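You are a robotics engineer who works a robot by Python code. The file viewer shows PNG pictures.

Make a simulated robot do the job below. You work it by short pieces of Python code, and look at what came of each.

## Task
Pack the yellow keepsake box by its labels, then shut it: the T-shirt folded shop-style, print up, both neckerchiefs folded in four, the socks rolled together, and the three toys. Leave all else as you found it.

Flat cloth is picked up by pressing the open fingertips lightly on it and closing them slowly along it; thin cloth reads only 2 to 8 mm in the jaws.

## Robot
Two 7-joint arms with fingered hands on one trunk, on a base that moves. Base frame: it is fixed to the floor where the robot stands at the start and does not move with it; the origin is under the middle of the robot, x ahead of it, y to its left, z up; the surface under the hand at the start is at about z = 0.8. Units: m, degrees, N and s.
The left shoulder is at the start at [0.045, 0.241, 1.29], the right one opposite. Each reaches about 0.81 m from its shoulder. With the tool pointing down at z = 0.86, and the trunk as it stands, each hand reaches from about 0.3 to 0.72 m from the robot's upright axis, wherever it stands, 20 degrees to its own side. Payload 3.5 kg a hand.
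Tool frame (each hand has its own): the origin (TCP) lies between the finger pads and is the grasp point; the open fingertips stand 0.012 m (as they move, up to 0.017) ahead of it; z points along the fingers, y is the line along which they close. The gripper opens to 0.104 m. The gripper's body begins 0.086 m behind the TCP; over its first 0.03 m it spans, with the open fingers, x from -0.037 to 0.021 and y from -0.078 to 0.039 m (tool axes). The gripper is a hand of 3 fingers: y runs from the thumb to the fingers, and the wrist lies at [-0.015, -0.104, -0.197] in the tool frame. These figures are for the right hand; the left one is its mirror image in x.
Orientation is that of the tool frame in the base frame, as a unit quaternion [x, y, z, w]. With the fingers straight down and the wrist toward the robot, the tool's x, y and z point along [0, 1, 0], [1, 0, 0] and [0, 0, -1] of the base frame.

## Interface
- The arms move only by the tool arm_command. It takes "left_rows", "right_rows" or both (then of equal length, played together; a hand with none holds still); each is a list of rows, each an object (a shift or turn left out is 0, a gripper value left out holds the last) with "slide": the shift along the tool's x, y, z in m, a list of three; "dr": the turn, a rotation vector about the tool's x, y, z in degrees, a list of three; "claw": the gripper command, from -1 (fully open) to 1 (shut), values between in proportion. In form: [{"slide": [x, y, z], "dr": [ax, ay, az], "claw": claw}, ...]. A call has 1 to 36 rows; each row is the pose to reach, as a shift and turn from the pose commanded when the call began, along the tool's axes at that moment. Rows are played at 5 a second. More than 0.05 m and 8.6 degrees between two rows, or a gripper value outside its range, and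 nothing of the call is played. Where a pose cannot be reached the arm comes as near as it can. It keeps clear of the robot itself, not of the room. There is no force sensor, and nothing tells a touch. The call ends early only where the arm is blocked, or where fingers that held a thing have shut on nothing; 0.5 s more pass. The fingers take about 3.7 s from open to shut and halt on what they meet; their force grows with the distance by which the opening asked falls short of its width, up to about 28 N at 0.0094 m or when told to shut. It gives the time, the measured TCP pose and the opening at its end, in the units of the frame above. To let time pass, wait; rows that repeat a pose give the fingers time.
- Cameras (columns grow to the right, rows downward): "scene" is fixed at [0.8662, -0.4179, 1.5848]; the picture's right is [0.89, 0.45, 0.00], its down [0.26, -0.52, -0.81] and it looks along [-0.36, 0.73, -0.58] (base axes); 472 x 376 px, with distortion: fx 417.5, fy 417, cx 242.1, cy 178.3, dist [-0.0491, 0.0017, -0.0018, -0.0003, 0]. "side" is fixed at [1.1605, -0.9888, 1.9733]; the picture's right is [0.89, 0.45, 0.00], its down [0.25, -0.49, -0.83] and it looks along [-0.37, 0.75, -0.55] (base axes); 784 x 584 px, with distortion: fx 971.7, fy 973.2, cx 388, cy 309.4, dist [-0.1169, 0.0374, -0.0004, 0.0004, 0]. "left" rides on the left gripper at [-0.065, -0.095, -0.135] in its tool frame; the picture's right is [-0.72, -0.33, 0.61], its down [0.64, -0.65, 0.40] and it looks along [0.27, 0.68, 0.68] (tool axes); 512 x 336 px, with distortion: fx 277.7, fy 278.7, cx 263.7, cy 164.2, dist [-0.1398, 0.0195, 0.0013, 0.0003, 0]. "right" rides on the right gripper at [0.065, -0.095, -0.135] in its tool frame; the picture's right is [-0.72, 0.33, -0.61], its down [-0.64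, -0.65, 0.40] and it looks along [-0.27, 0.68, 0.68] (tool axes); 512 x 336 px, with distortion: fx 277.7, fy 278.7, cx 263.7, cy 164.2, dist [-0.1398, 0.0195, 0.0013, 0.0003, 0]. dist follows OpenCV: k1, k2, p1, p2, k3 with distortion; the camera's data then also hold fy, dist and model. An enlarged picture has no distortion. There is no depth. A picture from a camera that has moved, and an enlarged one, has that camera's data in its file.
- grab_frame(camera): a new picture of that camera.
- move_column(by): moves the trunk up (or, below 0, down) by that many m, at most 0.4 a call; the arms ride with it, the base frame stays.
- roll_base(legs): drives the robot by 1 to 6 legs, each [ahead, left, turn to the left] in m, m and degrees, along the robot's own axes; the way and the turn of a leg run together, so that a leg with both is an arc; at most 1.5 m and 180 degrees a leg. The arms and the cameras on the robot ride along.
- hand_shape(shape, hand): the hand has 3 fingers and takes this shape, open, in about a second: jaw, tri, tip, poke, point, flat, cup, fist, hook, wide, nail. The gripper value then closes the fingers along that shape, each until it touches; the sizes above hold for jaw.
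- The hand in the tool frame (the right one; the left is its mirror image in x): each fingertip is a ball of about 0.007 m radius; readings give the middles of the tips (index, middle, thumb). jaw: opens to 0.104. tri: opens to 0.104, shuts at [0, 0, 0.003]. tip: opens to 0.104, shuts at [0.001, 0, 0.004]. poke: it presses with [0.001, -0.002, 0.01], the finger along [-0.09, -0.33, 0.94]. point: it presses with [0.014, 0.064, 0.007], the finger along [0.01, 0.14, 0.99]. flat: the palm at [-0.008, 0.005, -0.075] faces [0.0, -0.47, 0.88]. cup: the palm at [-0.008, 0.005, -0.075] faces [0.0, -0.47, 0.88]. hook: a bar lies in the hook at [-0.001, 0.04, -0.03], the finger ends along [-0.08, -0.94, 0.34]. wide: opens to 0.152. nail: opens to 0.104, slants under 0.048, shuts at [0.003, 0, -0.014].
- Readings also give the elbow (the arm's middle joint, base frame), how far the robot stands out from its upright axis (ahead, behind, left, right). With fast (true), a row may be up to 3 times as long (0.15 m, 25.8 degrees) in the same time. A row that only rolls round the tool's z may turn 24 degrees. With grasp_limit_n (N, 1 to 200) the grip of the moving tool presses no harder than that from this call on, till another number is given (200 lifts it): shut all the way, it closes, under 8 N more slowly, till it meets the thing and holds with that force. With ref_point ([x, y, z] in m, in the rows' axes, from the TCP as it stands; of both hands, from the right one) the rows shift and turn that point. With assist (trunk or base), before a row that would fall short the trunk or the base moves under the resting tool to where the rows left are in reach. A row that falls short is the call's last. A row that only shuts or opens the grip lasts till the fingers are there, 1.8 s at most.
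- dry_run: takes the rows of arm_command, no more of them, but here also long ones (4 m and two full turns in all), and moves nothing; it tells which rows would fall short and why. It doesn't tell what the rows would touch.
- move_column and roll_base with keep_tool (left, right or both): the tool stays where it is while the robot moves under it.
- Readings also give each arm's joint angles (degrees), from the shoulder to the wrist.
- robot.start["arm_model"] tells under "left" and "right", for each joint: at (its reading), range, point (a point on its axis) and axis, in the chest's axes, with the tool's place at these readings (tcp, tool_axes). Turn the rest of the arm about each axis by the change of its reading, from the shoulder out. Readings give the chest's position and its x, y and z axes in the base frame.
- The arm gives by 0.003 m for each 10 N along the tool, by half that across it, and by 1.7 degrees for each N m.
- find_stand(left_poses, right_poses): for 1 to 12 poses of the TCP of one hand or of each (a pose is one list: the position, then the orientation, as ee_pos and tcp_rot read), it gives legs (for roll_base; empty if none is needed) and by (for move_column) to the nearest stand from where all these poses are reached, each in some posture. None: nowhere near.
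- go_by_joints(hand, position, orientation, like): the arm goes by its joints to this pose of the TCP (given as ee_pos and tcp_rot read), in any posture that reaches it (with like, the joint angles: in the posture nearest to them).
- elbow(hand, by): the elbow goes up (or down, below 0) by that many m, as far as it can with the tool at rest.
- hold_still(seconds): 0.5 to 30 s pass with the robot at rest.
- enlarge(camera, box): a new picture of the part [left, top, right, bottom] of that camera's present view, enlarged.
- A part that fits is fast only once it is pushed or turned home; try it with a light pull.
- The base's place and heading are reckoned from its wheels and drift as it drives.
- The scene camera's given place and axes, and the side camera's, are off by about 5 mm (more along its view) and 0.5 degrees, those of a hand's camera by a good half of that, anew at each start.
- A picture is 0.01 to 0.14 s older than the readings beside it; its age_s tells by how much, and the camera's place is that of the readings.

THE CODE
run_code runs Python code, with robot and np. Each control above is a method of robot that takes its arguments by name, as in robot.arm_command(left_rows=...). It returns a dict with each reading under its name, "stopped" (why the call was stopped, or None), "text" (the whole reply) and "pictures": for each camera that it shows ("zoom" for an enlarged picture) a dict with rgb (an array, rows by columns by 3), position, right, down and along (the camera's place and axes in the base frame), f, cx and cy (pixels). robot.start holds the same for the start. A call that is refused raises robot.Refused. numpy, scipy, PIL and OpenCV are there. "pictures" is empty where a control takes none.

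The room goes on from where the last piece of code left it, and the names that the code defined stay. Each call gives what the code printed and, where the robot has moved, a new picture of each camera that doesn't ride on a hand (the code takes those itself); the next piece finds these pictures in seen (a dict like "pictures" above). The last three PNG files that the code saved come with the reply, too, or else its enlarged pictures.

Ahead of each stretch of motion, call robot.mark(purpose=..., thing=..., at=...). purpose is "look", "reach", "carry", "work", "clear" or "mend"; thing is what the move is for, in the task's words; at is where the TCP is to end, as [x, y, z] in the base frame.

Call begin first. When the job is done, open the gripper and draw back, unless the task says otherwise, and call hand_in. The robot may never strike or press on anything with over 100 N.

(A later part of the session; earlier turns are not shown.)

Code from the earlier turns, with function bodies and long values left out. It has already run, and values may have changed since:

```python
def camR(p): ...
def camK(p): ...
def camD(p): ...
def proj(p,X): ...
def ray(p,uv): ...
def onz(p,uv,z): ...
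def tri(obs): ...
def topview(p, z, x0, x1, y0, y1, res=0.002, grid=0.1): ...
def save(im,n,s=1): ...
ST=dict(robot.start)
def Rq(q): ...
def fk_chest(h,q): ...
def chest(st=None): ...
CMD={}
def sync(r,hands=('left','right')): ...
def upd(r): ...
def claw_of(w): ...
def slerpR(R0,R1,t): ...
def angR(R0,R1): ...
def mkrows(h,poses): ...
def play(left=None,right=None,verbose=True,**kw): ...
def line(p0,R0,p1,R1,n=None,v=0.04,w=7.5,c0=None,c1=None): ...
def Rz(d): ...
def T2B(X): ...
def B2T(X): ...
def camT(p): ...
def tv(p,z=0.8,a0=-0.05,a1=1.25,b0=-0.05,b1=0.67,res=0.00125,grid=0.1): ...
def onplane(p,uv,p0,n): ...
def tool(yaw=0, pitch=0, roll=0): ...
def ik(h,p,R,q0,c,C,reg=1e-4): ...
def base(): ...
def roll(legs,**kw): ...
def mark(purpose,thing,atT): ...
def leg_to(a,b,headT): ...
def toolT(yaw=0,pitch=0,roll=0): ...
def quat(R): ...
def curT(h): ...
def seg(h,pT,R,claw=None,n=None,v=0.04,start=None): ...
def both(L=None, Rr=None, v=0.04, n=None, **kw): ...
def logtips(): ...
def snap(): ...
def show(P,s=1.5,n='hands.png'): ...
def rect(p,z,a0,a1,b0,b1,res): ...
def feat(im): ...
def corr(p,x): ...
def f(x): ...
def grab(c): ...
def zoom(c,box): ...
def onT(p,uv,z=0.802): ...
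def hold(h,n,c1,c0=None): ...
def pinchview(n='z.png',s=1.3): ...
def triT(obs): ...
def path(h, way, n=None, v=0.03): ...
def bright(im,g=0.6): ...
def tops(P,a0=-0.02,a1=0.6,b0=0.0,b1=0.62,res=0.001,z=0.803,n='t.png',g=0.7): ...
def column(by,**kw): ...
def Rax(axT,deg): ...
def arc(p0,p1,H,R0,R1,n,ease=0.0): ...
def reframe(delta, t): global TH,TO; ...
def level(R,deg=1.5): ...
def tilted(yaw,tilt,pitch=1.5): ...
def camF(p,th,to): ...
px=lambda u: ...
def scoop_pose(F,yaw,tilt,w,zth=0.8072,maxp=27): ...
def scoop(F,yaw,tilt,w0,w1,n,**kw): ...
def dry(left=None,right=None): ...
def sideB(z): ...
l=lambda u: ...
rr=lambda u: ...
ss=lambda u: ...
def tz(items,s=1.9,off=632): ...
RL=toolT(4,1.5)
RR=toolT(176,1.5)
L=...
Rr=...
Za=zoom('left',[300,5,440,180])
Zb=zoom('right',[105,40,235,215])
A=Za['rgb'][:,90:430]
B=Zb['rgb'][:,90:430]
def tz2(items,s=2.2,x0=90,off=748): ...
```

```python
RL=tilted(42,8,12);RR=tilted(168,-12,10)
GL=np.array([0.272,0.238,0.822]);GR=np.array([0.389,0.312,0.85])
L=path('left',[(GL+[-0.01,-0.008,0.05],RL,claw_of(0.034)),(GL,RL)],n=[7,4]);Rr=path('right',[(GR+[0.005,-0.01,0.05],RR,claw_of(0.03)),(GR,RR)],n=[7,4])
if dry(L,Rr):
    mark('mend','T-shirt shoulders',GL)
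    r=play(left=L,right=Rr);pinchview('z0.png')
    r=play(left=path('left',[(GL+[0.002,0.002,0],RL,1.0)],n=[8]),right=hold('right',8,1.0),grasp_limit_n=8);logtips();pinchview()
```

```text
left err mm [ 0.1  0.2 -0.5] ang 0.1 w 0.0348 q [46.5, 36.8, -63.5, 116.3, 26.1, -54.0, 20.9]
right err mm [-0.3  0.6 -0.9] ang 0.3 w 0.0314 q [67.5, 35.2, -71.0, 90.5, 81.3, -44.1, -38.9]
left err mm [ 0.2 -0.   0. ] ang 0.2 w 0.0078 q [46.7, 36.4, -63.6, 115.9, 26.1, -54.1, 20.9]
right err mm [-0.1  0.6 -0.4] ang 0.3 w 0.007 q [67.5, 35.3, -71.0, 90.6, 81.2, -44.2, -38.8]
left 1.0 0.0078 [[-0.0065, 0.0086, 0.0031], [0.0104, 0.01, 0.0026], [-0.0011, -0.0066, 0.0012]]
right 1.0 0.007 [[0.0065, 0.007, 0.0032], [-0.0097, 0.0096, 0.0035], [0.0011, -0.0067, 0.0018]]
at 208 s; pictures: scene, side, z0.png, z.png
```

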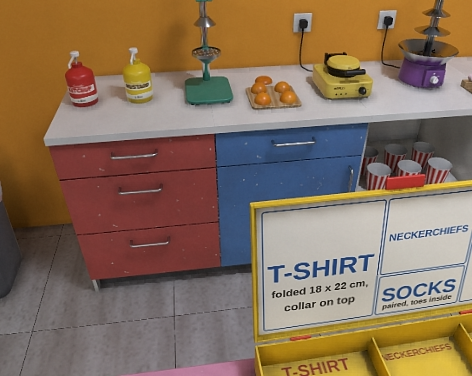

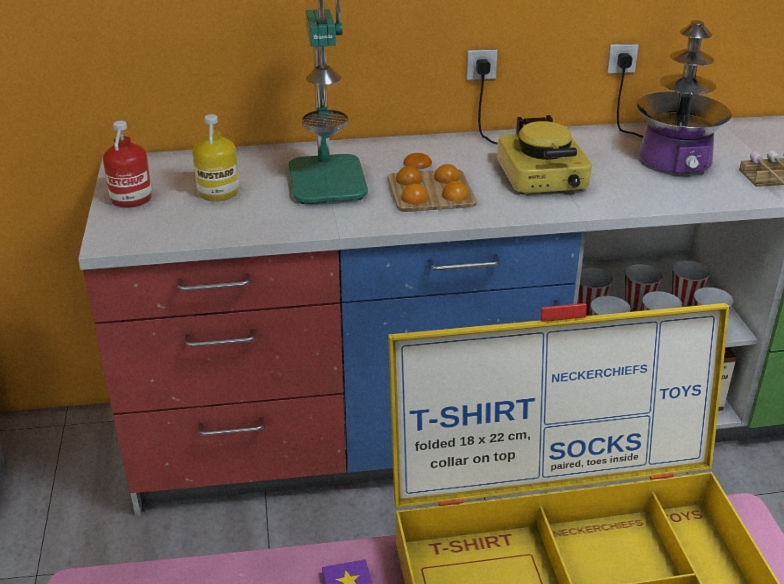

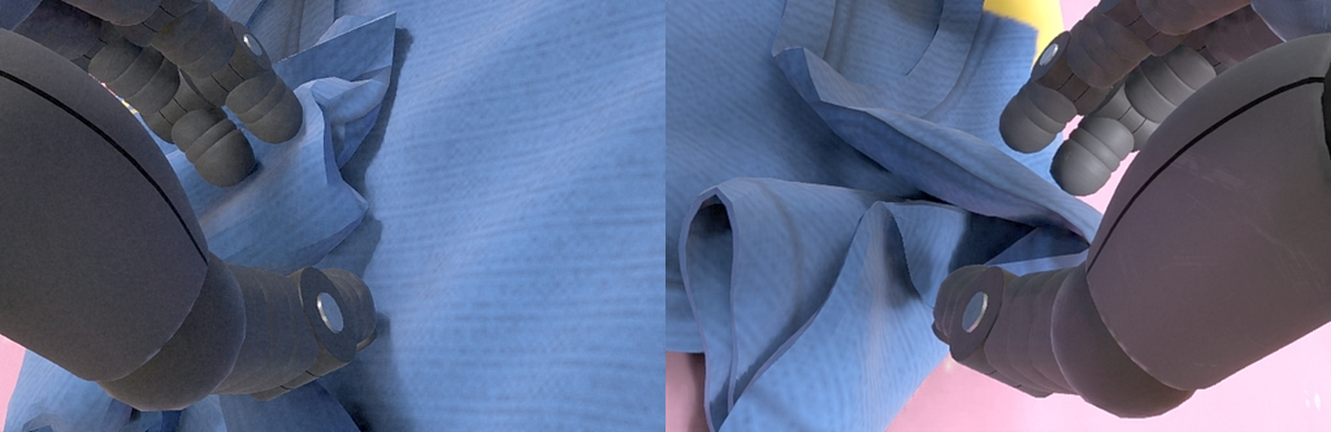

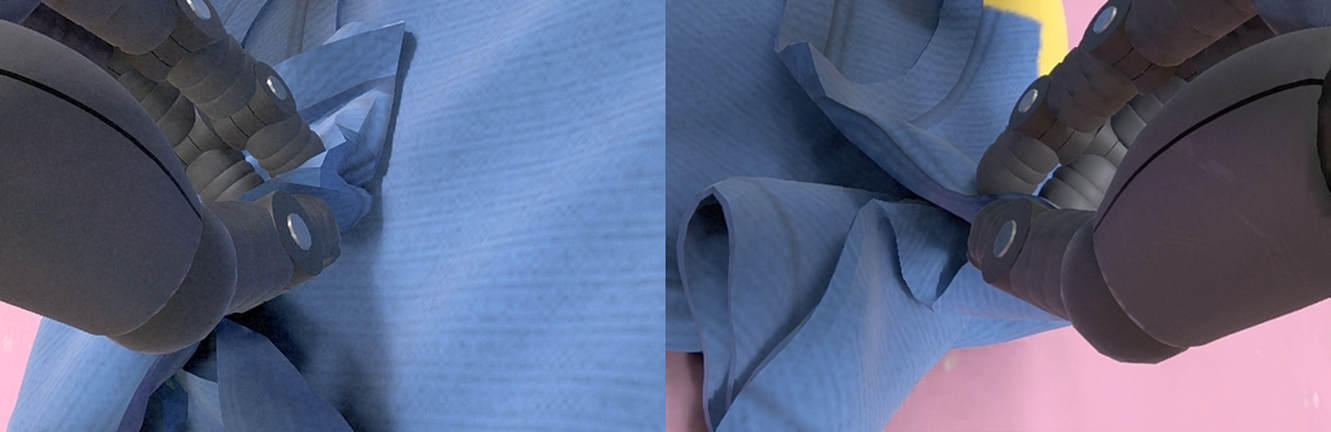

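```python
RL2=tilted(20,0,5);RR2=tilted(165,0,5)
L=path('left',[([0.25,0.25,0.89],slerpR(RL,RL2,0.5)),([0.20,0.30,1.0],RL2)],n=[4,5]);Rr=path('right',[([0.39,0.30,0.90],slerpR(RR,RR2,0.5)),([0.388,0.305,0.995],RR2)],n=[4,5])
if dry(L,Rr):
    r=play(left=L,right=Rr);logtips();P=snap();show(P)
```

```text
left err mm [ 0.2 -0.4  0.4] ang 0.2 w 0.0078 q [77.7, 40.2, -54.9, 94.8, 91.0, -72.5, -23.0]
right err mm [ 0.3  0.6 -0.1] ang 0.1 w 0.007 q [85.2, 32.7, -66.4, 89.6, 93.5, -66.6, -23.1]
left 1.0 0.0078 [[-0.0065, 0.0086, 0.0031], [0.0107, 0.0094, 0.003], [-0.0006, -0.0081, 0.0018]]
right 1.0 0.007 [[0.0065, 0.007, 0.0032], [-0.0097, 0.0096, 0.0035], [0.001, -0.0058, 0.0002]]
at 212 s; pictures: scene, side, hands.png
```

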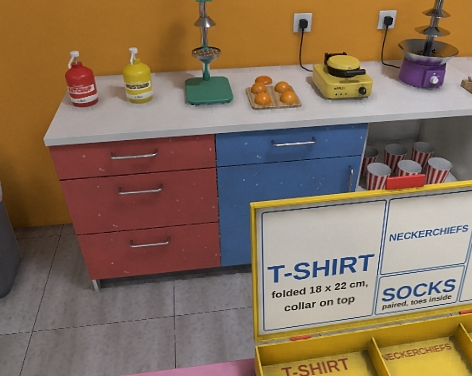

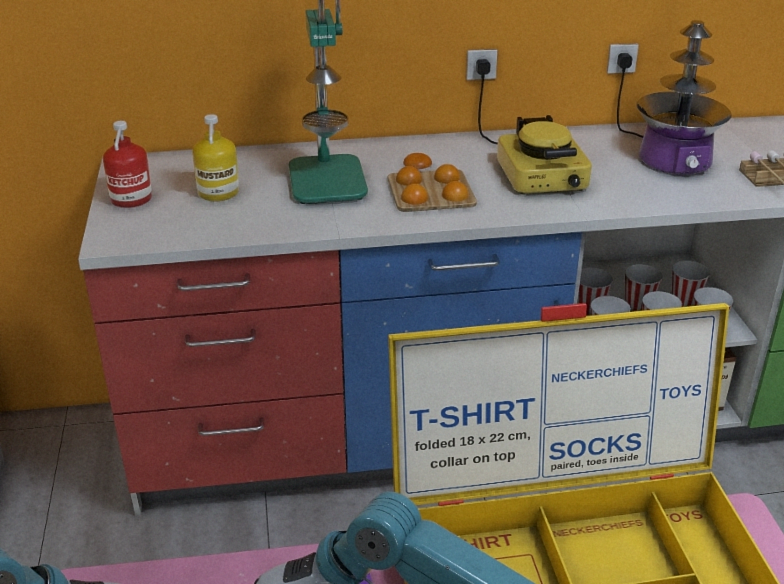

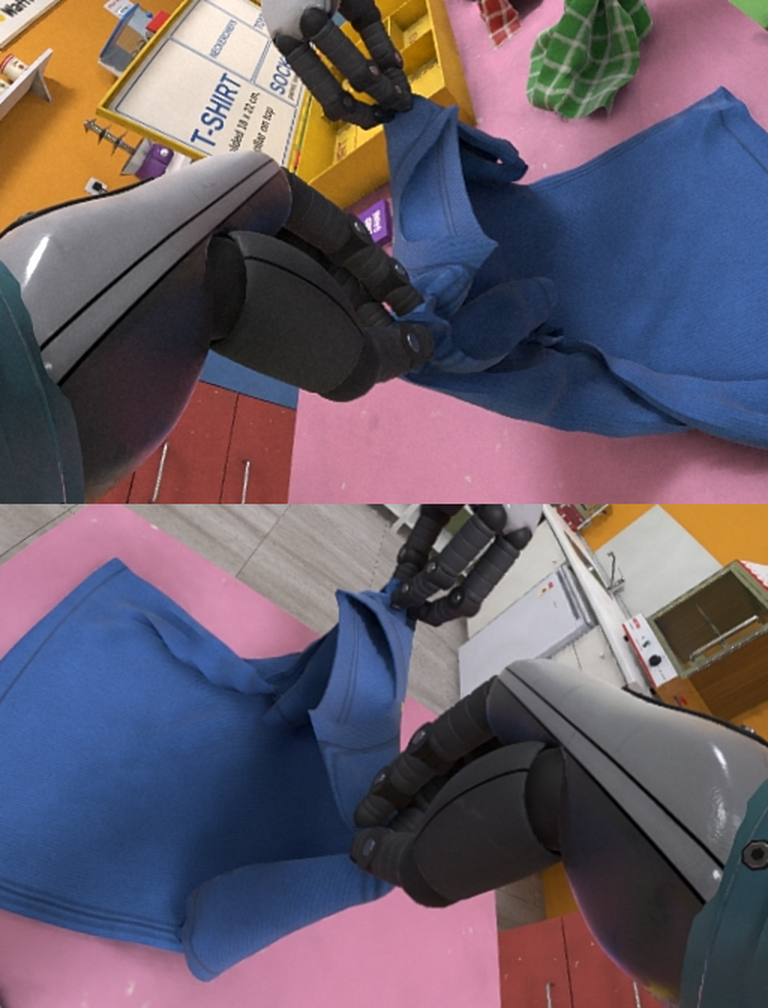

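```python
RL3=tilted(32,10,2);RR3=tilted(150,-10,2)
L=path('left',[([0.198,0.385,0.93],slerpR(RL2,RL3,0.5)),([0.196,0.445,0.865],RL3),([0.196,0.462,0.824],RL3)],n=[4,4,3]);Rr=path('right',[([0.385,0.385,0.925],slerpR(RR2,RR3,0.5)),([0.384,0.44,0.865],RR3),([0.384,0.455,0.826],RR3)],n=[4,4,3])
L+=line(L[-1][0],RL3,T2B([0.189,0.463,0.824]),RL3,n=6,c0=1,c1=claw_of(0.034));Rr+=line(Rr[-1][0],RR3,T2B([0.39,0.456,0.826]),RR3,n=6,c0=1,c1=claw_of(0.034))
L+=line(L[-1][0],RL3,T2B([0.186,0.48,0.875]),tilted(34,16,4),n=3);Rr+=line(Rr[-1][0],RR3,T2B([0.39,0.475,0.877]),tilted(148,-16,4),n=3)
if dry(L,Rr):
    mark('mend','T-shirt shoulders',[0.196,0.462,0.824])
    r=play(left=L,right=Rr)
    L=path('left',[([0.12,0.30,1.05],tilted(50,5,-10))],n=[7]);Rr=path('right',[([0.48,0.30,1.05],tilted(130,-5,-10))],n=[7])
    if dry(L,Rr):
        mark('reach','T-shirt sleeves',[0.12,0.3,1.05])
        r=play(left=L,right=Rr);P=snap();show(P);tops(P,0.0,0.55,0.03,0.58,0.0009,z=0.808)
```

```text
left err mm [-0.1  0.1 -0.5] ang 0.2 w 0.0329 q [77.9, 17.6, -62.9, 46.7, 74.8, -48.2, -42.9]
right err mm [-0.3  0.6 -0.1] ang 0.1 w 0.0352 q [82.3, 10.2, -73.8, 43.4, 77.9, -44.0, -36.1]
left err mm [-0.2 -0.2 -0.2] ang 0.2 w 0.0329 q [90.7, 44.5, -60.1, 100.0, 77.5, -89.0, 9.9]
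right err mm [ 0.1  0.1 -0.3] ang 0.3 w 0.0352 q [98.8, 39.6, -71.5, 99.6, 79.3, -84.0, 17.8]
at 218 s; pictures: scene, side, hands.png, t.png
```

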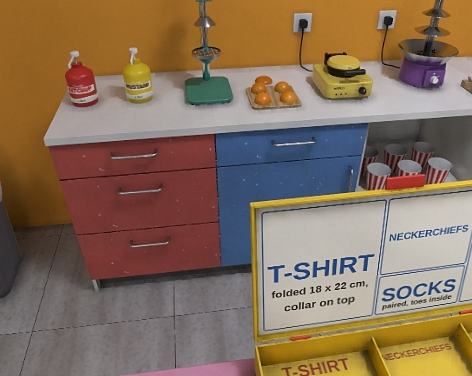

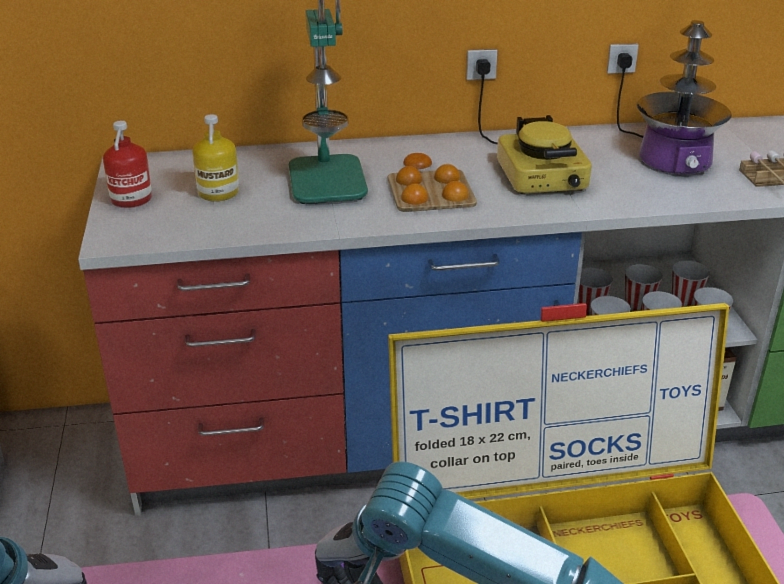

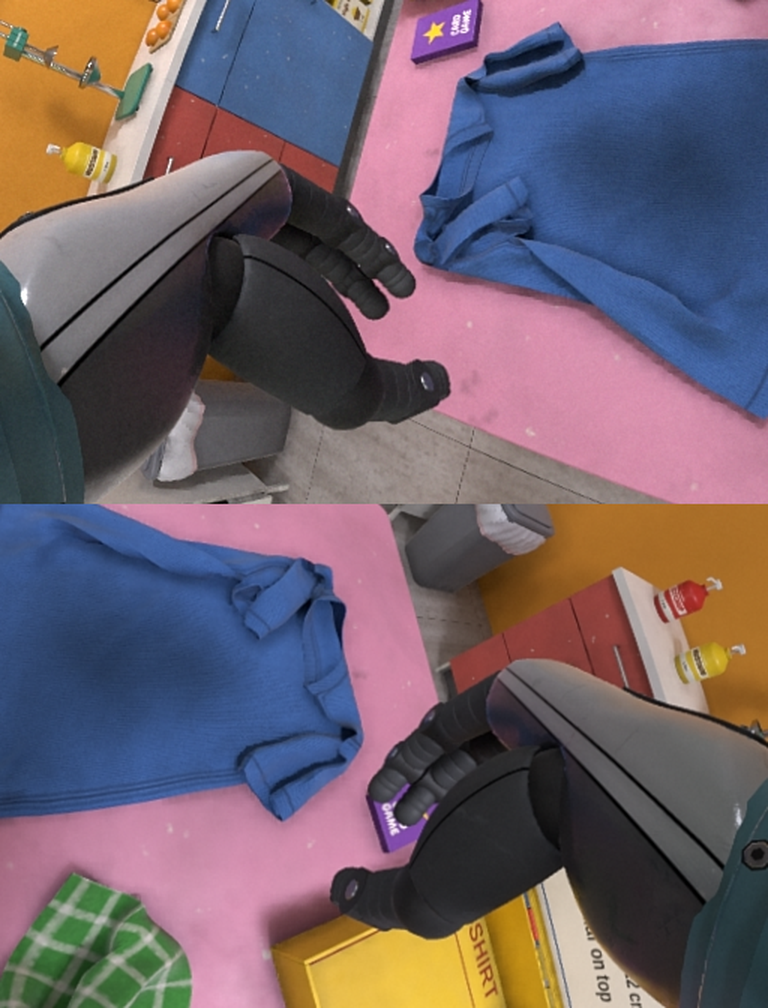

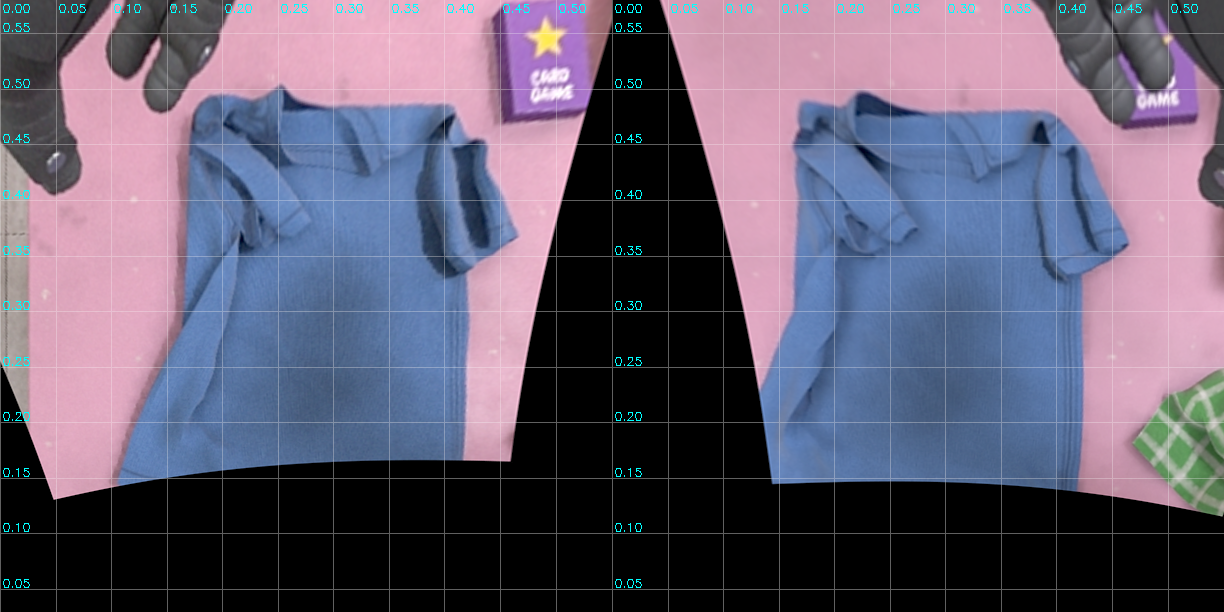

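```python
Za=zoom('left',[268,10,398,190]);Zb=zoom('right',[135,30,255,215])
A=Za['rgb'][:,110:400];B=Zb['rgb'][:,110:400]
save(bright(np.hstack([A,B]),0.55),'z.png',2.6)
```

```text
at 218 s; pictures: z.png
```

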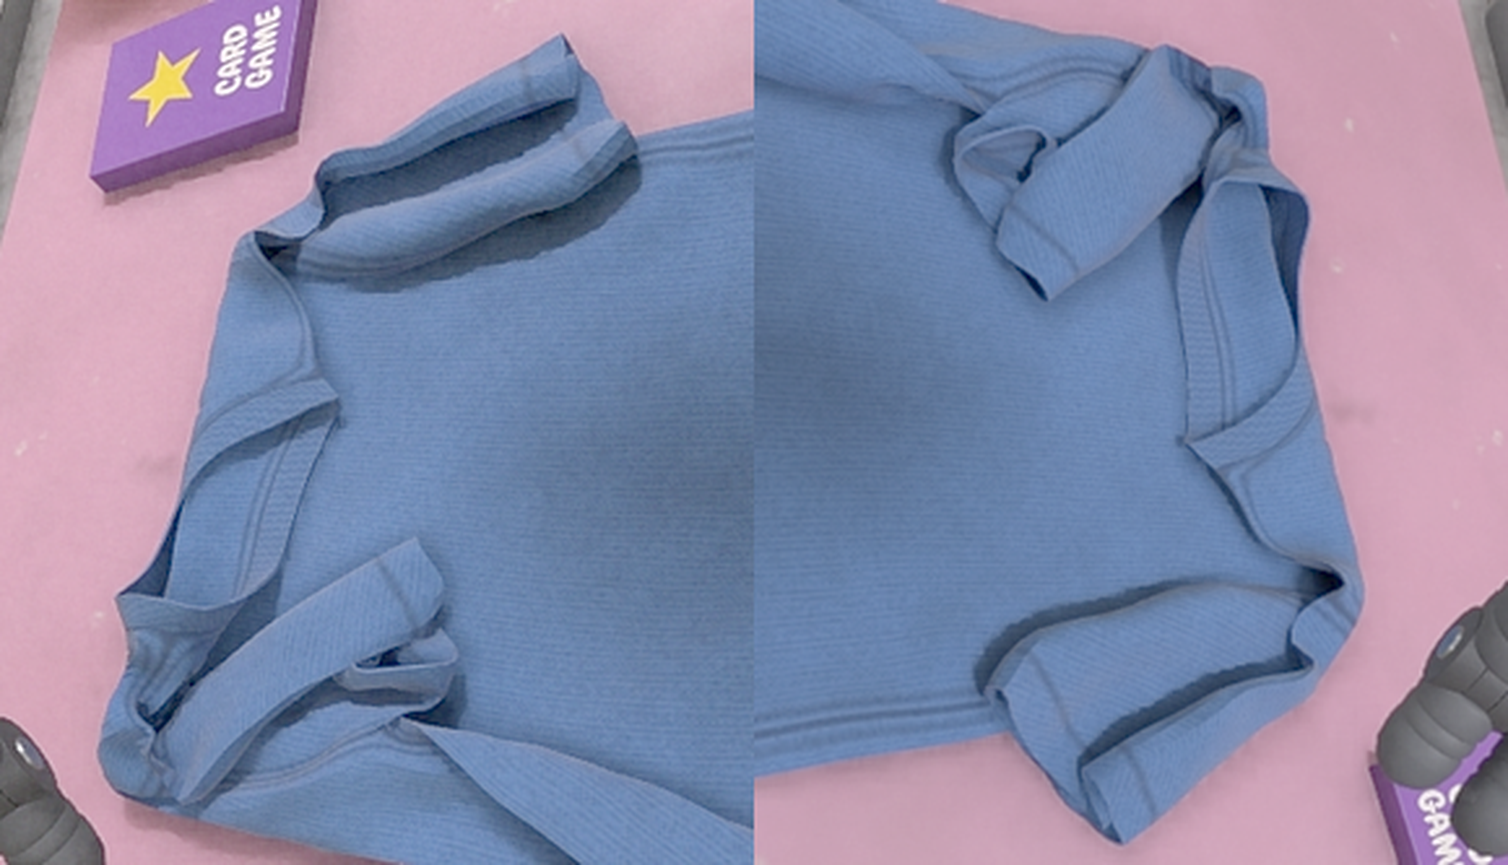

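```python
tz2([('collar tipR',(339,400),(1184,440)),('neck pt R',(322,378),(1222,470)),('collar tipL?',(243,598),(1210,185)),('front rib peak',(117,598),(1283,178)),('sleeve tip L',(415,540),(1047,300)),('sleeve L fold',(443,610),(997,245)),('sleeve R outer',(562,35),(1120,842)),('sleeve R tip',(578,60),(1082,765)),('R cuff low',(637,150),(985,690)),('armpit L',(400,718),(988,108)),('sh R',(255,235),(1340,575))],2.6,110,754)
print(onT(P['left'],[(765/1.5,420/1.5)],0.804))
```

```text
collar tipR [0.329 0.417 0.812] 0.0018
neck pt R [0.34 0.43 0.81] 0.0002
collar tipL? [0.245 0.426 0.841] 0.004
front rib peak [0.239 0.464 0.848] 0.0042
sleeve tip L [0.276 0.377 0.81 ] 0.0018
sleeve L fold [0.254 0.366 0.804] 0.0012
sleeve R outer [0.465 0.365 0.807] 0.002
sleeve R tip [0.439 0.35  0.824] 0.0018
R cuff low [0.41  0.329 0.813] 0.0017
armpit L [0.212 0.365 0.82 ] 0.0011
sh R [0.389 0.457 0.832] 0.0016
[[0.104  0.1435 0.804 ]]
at 218 s; pictures: none, as the robot has not moved
```

```python
RL=tilted(15,15,22);RR=tilted(165,-15,5)
GL=np.array([0.243,0.434,0.84]);GR=np.array([0.334,0.427,0.8165])
L=path('left',[(GL+[-0.012,-0.01,0.045],RL,claw_of(0.028)),(GL,RL)],n=[7,4]);Rr=path('right',[(GR+[0.005,-0.01,0.05],RR,claw_of(0.028)),(GR,RR)],n=[7,4])
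RL2=tilted(42,24,20);RR2=tilted(138,-24,16)
L2=arc(GL,[0.229,0.515,0.832],0.03,RL,RL2,8);R2=arc(GR,[0.334,0.513,0.826],0.04,RR,RR2,8)
if dry(L+L2,Rr+R2):
    mark('mend','T-shirt collar',GL)
    r=play(left=L,right=Rr)
    r=play(left=hold('left',7,1.0),right=hold('right',7,1.0),grasp_limit_n=8);logtips();pinchview()
```

```text
right hand would fall short: row 19 (row 19: the arm is stretched; short by 0.007 m and 2.0 degrees; the last pose is in reach with the trunk moved by -0.1 m; with assist the robot looks for a place from which the rows are in reach)
at 218 s; pictures: scene, side
```

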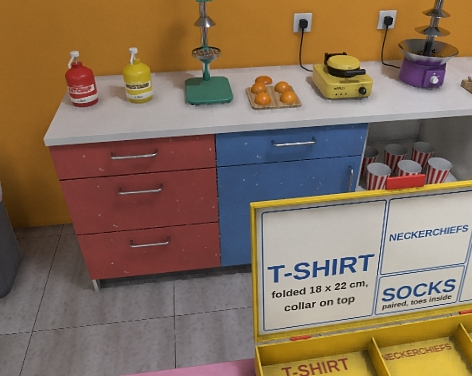

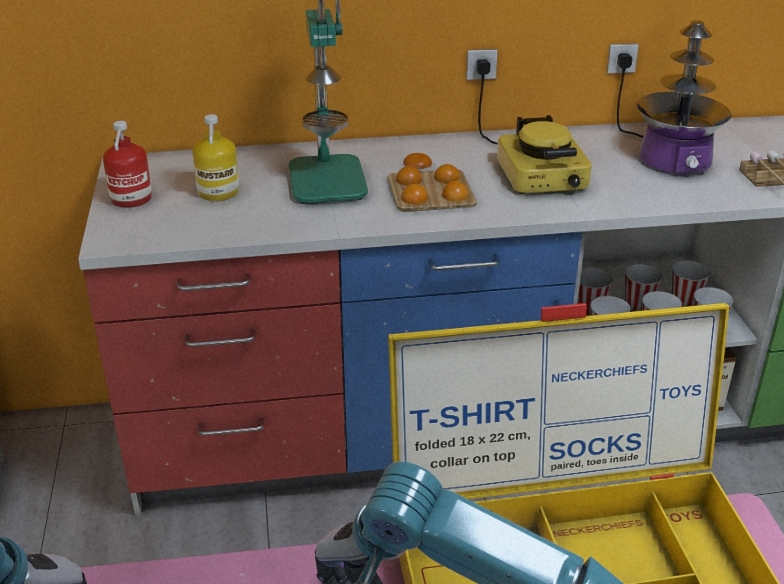

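```python
RL2=tilted(44,27,20);RR2=tilted(134,-30,19)
L2=arc(GL,[0.229,0.515,0.832],0.03,RL,RL2,8);R2=arc(GR,[0.334,0.513,0.826],0.04,RR,RR2,8)
if dry(L+L2,Rr+R2):
    mark('mend','T-shirt collar',GL)
    r=play(left=L,right=Rr)
    r=play(left=hold('left',7,1.0),right=hold('right',7,1.0),grasp_limit_n=8);logtips();pinchview('z0.png')
    r=play(left=L2,right=R2);logtips();P=snap();show(P)
```

```text
left err mm [ 0.6  0.4 -0.7] ang 0.2 w 0.0289 q [66.0, 15.3, -47.1, 42.4, 101.3, -53.5, -89.0]
right err mm [-0.4  0.7 -0.6] ang 0.1 w 0.0292 q [74.4, 5.6, -69.2, 40.6, 86.7, -44.6, -60.6]
left err mm [ 0.4  0.2 -0.5] ang 0.1 w 0.0041 q [66.0, 15.3, -47.1, 42.6, 101.2, -53.5, -88.8]
right err mm [-0.3  0.7 -0.5] ang 0.0 w 0.0067 q [74.4, 5.6, -69.2, 40.7, 86.6, -44.6, -60.5]
left 1.0 0.0041 [[-0.0052, 0.006, 0.0029], [0.0103, 0.0069, 0.0034], [-0.0002, -0.0039, 0.001]]
right 1.0 0.0067 [[0.0062, 0.0092, 0.003], [-0.0113, 0.0097, 0.0028], [0.0006, -0.0058, 0.0015]]
left err mm [0.1 0.4 0.4] ang 0.3 w 0.003 q [68.7, 11.5, -61.3, 42.5, 63.4, -20.7, -41.4]
right err mm [-0.2  0.4 -0.6] ang 0.2 w 0.0067 q [73.8, -3.1, -75.5, 28.9, 40.7, -15.7, -8.7]
left 1.0 0.003 [[-0.0052, 0.006, 0.0029], [0.0105, 0.0059, 0.0027], [-0.0002, -0.0032, 0.0016]]
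right 1.0 0.0067 [[0.0062, 0.0092, 0.003], [-0.0113, 0.0097, 0.0028], [0.0006, -0.0058, 0.0015]]
at 228 s; pictures: scene, side, z0.png, hands.png
```

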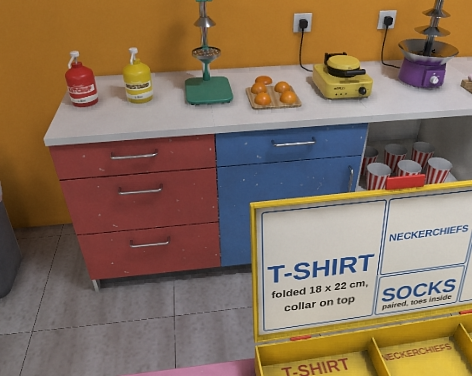

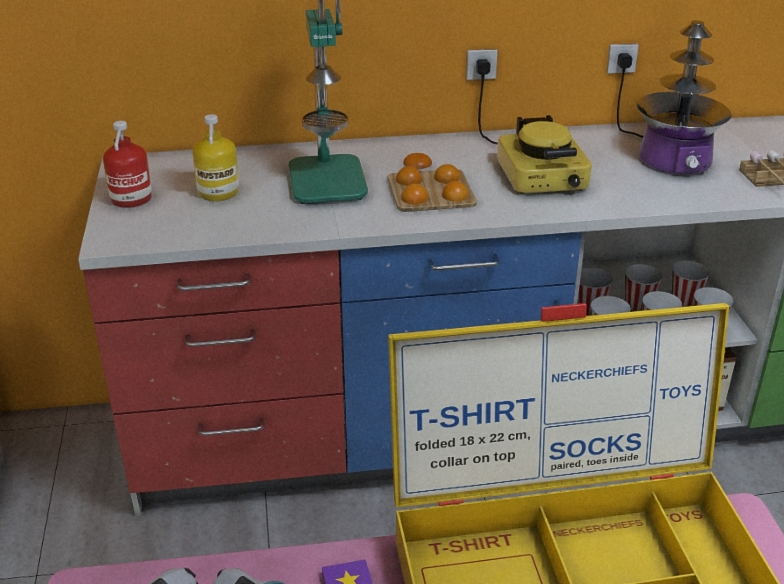

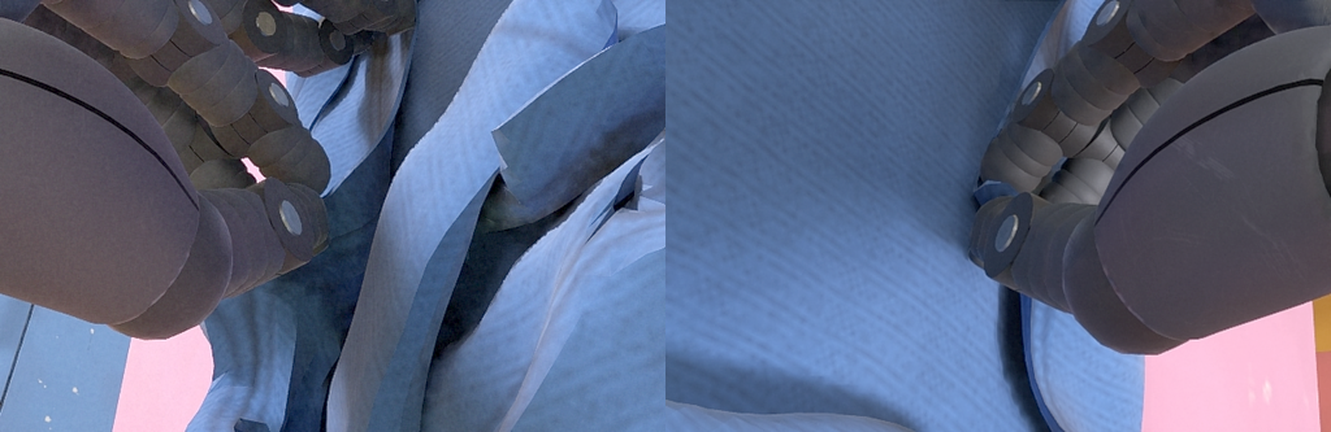

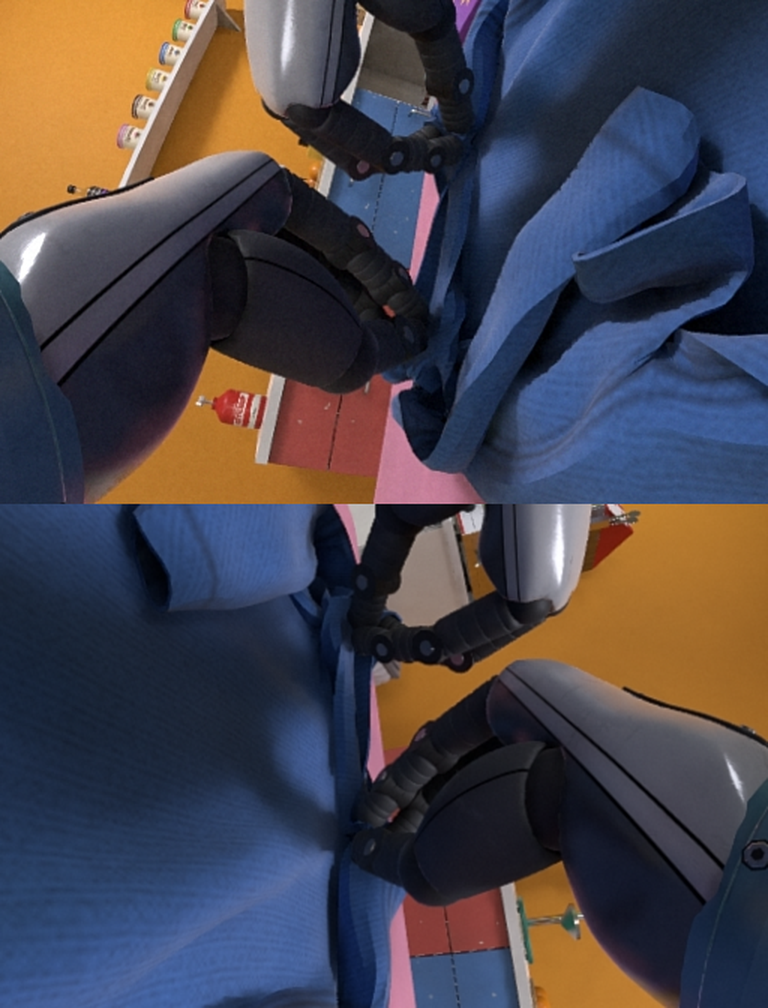

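```python
RL3=tilted(46,36,24);RR3=tilted(132,-38,23)
L=path('left',[([0.227,0.52,0.832],RL2,claw_of(0.02)),([0.222,0.535,0.845],RL3),([0.215,0.535,0.885],RL3,claw_of(0.03))],n=[4,2,2]);Rr=path('right',[([0.336,0.516,0.827],tilted(134,-32,20),claw_of(0.02)),([0.341,0.53,0.842],RR3),([0.35,0.53,0.885],RR3,claw_of(0.03))],n=[4,2,2])
L+=line(L[-1][0],RL3,T2B([0.15,0.31,1.02]),tilted(50,5,-10),n=8);Rr+=line(Rr[-1][0],RR3,T2B([0.47,0.31,1.02]),tilted(130,-5,-10),n=8)
if dry(L,Rr):
    mark('clear','T-shirt collar',[0.15,0.31,1.02])
    r=play(left=L,right=Rr);P=snap();show(P);tops(P,0.0,0.55,0.08,0.6,0.0009,z=0.808)
```

```text
left err mm [-0.1  0.2 -0.1] ang 0.4 w 0.0303 q [77.5, 34.1, -46.2, 98.6, 64.1, -96.4, 8.4]
right err mm [-0.5  0.2  0. ] ang 0.3 w 0.03 q [87.8, 35.1, -62.0, 98.1, 70.1, -88.0, 15.9]
at 232 s; pictures: scene, side, hands.png, t.png
```

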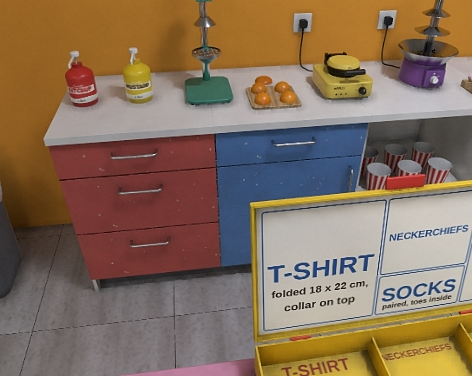

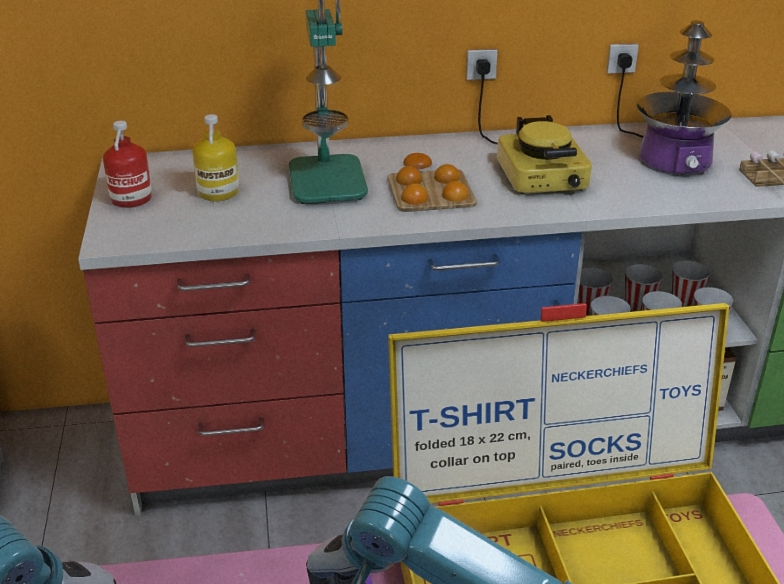

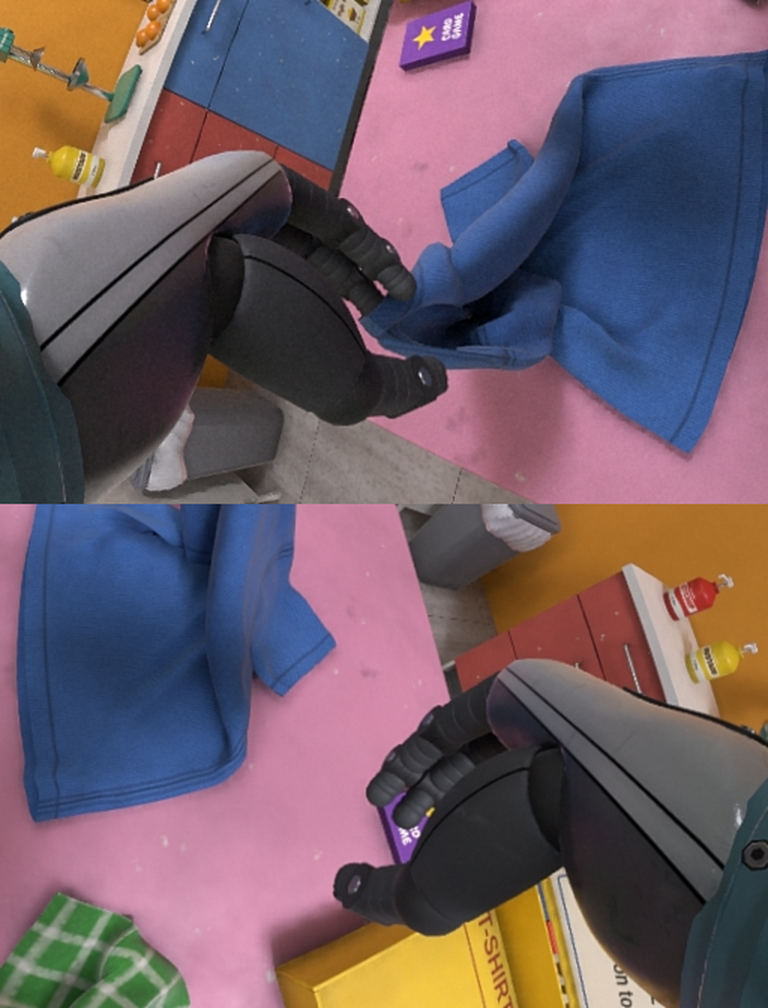

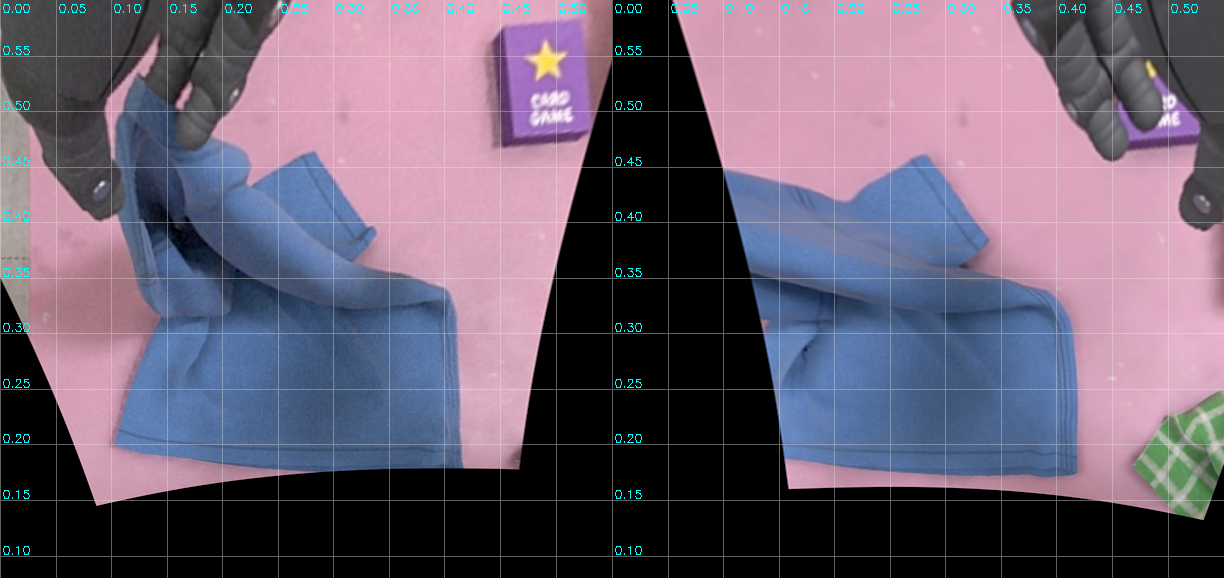

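```python
logtips()
Za=zoom('left',[215,130,395,270]);save(bright(Za['rgb'],0.55),'z.png',2)
```

```text
left 0.42 0.0303 [[-0.0057, 0.0223, 0.0044], [0.0116, 0.0221, 0.0041], [0.0012, -0.0224, 0.0029]]
right 0.42 0.03 [[0.007, 0.0218, 0.0043], [-0.0116, 0.0217, 0.0043], [0.0001, -0.0232, 0.0035]]
at 232 s; pictures: z.png
```

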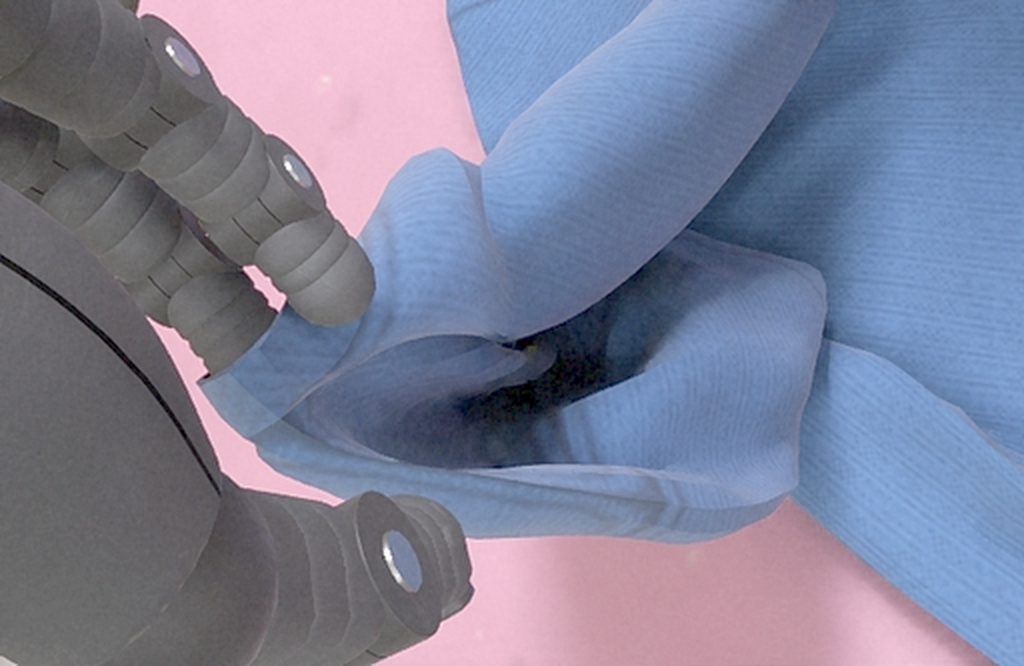

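```python
GR=np.array([0.268,0.197]);RR=toolT(178,1.5)
Rr=path('right',[([0.33,0.2,0.90],toolT(160,0),claw_of(0.04)),([*GR,0.845],RR),([*GR,0.817],RR),([*GR,0.8118],RR)],n=[6,3,2,2])
L=hold('left',8,1.0)
if dry(L,Rr):
    mark('mend','T-shirt hem',[*GR,0.812])
    r=play(left=L,right=Rr,grasp_limit_n=8)
    r=play(right=path('right',[([*GR,0.8112],RR,1.0)],n=[9]),grasp_limit_n=8);logtips()
    if ST['right_gripper_width']>0.002:
        Rr=path('right',[([0.27,0.185,0.826],RR),([0.28,0.06,0.826],RR)],n=[2,7])
        L=path('left',[([0.15,0.31,1.02],CMD['left'][1]),([0.205,0.34,0.98],tilted(50,10,0))],n=[2,7])
        if dry(L,Rr):
            r=play(left=L,right=Rr);logtips();P=snap();show(P)
```

```text
left err mm [ 0.1  0.1 -0.1] ang 0.4 w 0.0 q [77.5, 34.0, -46.2, 98.5, 64.1, -96.4, 8.2]
right err mm [-0.9  0.2  2.1] ang 0.4 w 0.0392 q [64.4, 17.1, -75.1, 91.9, 70.4, -57.7, -21.9]
right err mm [-0.1  0.3  1. ] ang 0.3 w 0.0126 q [64.2, 17.3, -75.2, 91.9, 70.4, -57.5, -22.0]
left 1.0 0.0 [[-0.007, 0.0021, 0.004], [0.0123, 0.001, 0.0046], [-0.0005, -0.0057, 0.0031]]
right 1.0 0.0126 [[0.0051, 0.0097, 0.002], [-0.0116, 0.0114, 0.0035], [-0.0002, -0.0068, 0.0014]]
left err mm [ 0.1 -0.4 -0.1] ang 0.4 w 0.0 q [71.6, 29.6, -50.2, 100.4, 51.0, -83.5, 10.0]
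right err mm [-0.1  0.8  0.2] ang 0.4 w 0.01 q [57.2, 24.6, -80.6, 123.2, 50.0, -63.6, 4.2]
left 1.0 0.0 [[-0.007, 0.0021, 0.004], [0.0123, 0.001, 0.0046], [-0.0005, -0.0057, 0.0031]]
right 1.0 0.01 [[0.0061, 0.0093, 0.0033], [-0.0095, 0.0101, 0.0031], [0.0007, -0.0065, 0.001]]
at 240 s; pictures: scene, side, hands.png
```

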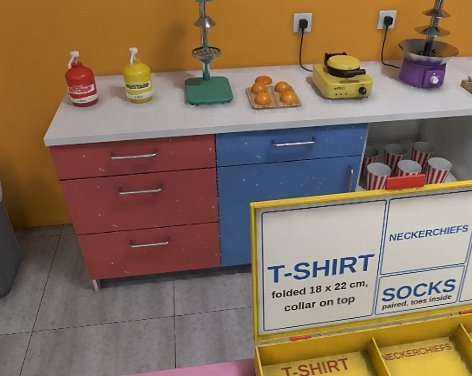

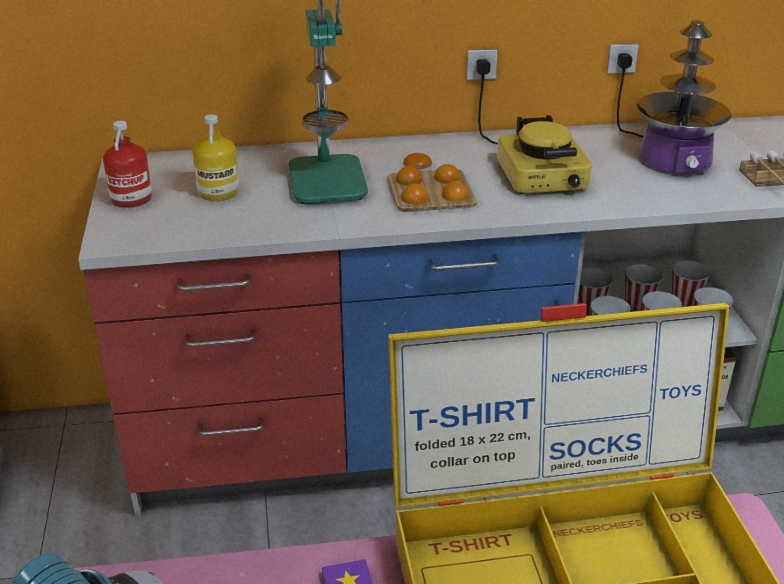

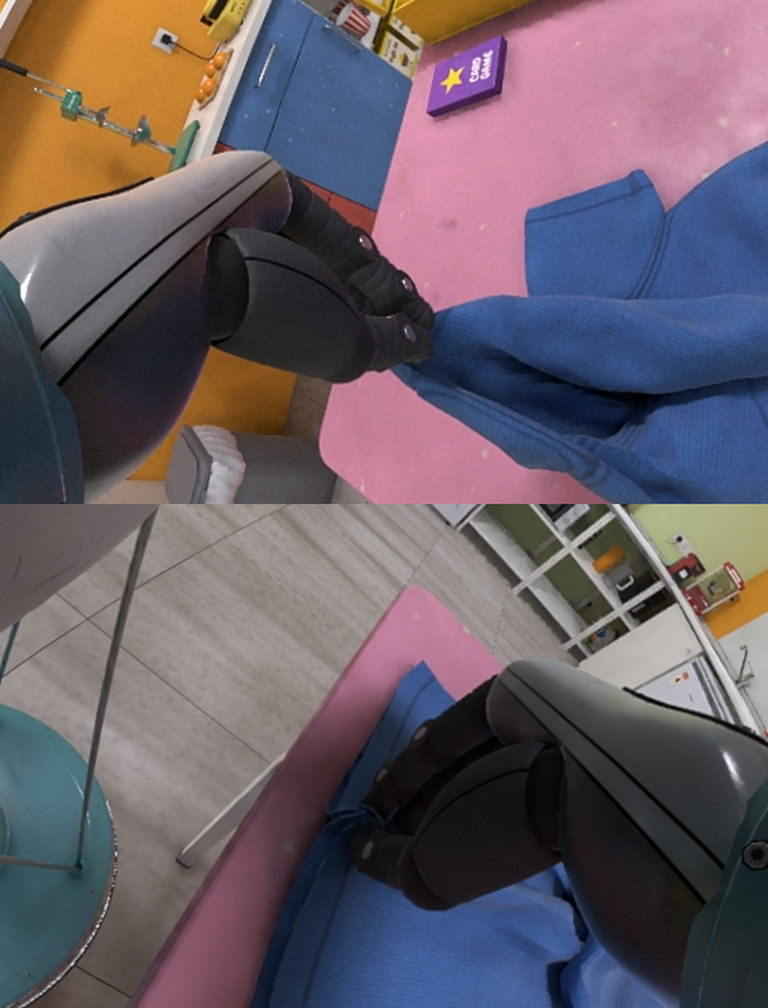

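```python
S=onT(P['left'],np.array([(526,208),(645,170),(665,212),(528,295)])/1.5,0.803);print(S)
tipR=S[0,:2];dseam=S[3,:2]-tipR;dseam/=np.linalg.norm(dseam);dcuff=S[1,:2]-tipR;dcuff/=np.linalg.norm(dcuff)
print(np.degrees(np.arctan2(dseam[1],dseam[0])),np.degrees(np.arctan2(dcuff[1],dcuff[0])))
Rr=path('right',[([0.28,0.06,0.8155],RR),([0.28,0.06,0.8155],RR,claw_of(0.04)),([0.285,0.062,0.865],RR)],n=[2,6,3])
mark('clear','T-shirt hem',[0.285,0.062,0.865])
r=play(right=Rr);z=zoom('right',[150,150,340,290]);save(bright(z['rgb']),'z.png',1)
```

```text
[[0.3264 0.4141 0.803 ]
 [0.3546 0.3167 0.803 ]
 [0.3217 0.2992 0.803 ]
 [0.2511 0.3952 0.803 ]]
-165.9132034534645 -73.82661764994528
right err mm [ 0.   0.4 -0.5] ang 0.3 w 0.0381 q [60.8, 24.7, -77.2, 127.1, 54.7, -67.9, 6.6]
at 244 s; pictures: scene, side, z.png
```

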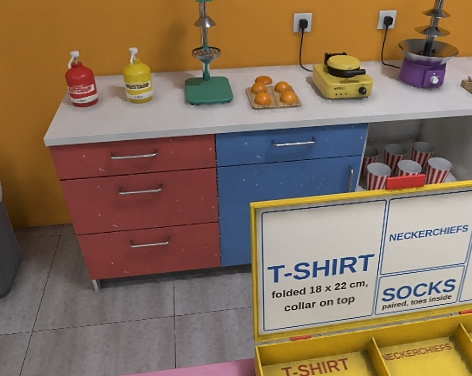

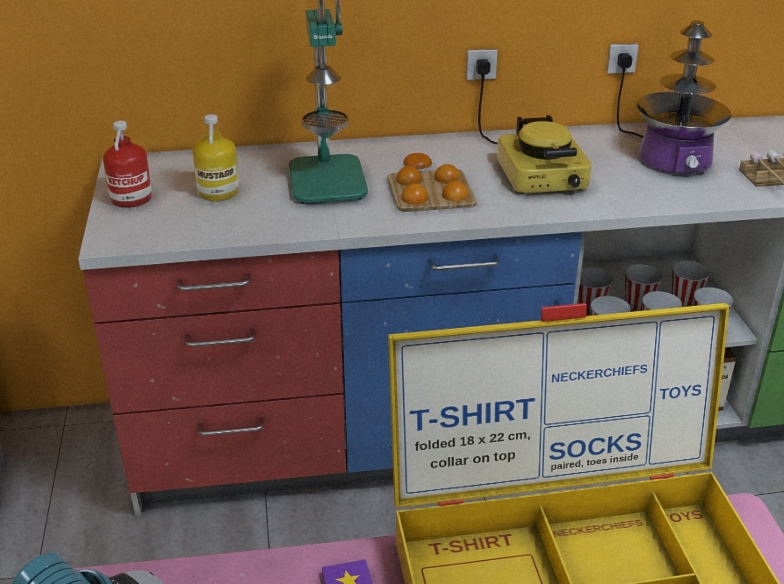

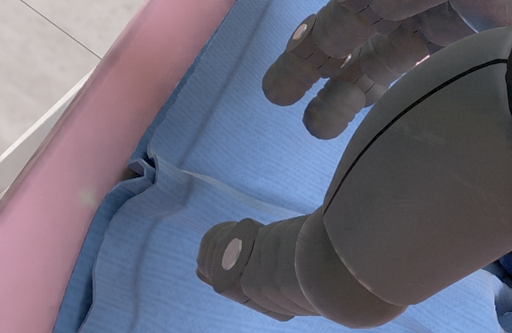

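```python
GR=np.array([0.297,0.392]);RR=tilted(190,-20,3)
Rr=path('right',[([0.35,0.22,0.91],tilted(182,-8,3),claw_of(0.036)),([*(GR+[0.012,-0.01]),0.86],RR),([*GR,0.82],RR),([*GR,0.8125],RR)],n=[5,5,3,2])
L=path('left',[([0.185,0.34,0.98],tilted(50,10,5))],n=[6])
if dry(L,Rr):
    mark('mend','T-shirt sleeve',[*GR,0.8125])
    r=play(left=L,right=Rr);z0=zoom('right',[120,120,360,300])
    r=play(right=path('right',[([*GR,0.8115],RR,1.0)],n=[8]),grasp_limit_n=8);logtips();z1=zoom('right',[120,120,360,300])
    save(bright(np.hstack([z0['rgb'],z1['rgb']])),'z.png',1.3)
```

```text
left err mm [ 0.  -0.2  0. ] ang 0.2 w 0.0 q [68.1, 35.5, -48.1, 104.8, 51.7, -77.1, 8.6]
right err mm [-0.2  0.3  1.9] ang 0.1 w 0.0363 q [73.0, 0.3, -62.6, 36.0, 90.6, -56.1, -89.2]
right err mm [-0.5 -0.   1.2] ang 0.3 w 0.0155 q [72.9, 0.1, -62.4, 35.5, 90.8, -56.1, -89.7]
left 1.0 0.0 [[-0.007, 0.0021, 0.004], [0.0123, 0.001, 0.0046], [-0.0005, -0.0057, 0.0031]]
right 1.0 0.0155 [[0.0062, 0.0102, 0.0019], [-0.0107, 0.0125, 0.0027], [-0.0001, -0.0082, 0.0012]]
at 250 s; pictures: scene, side, z.png
```

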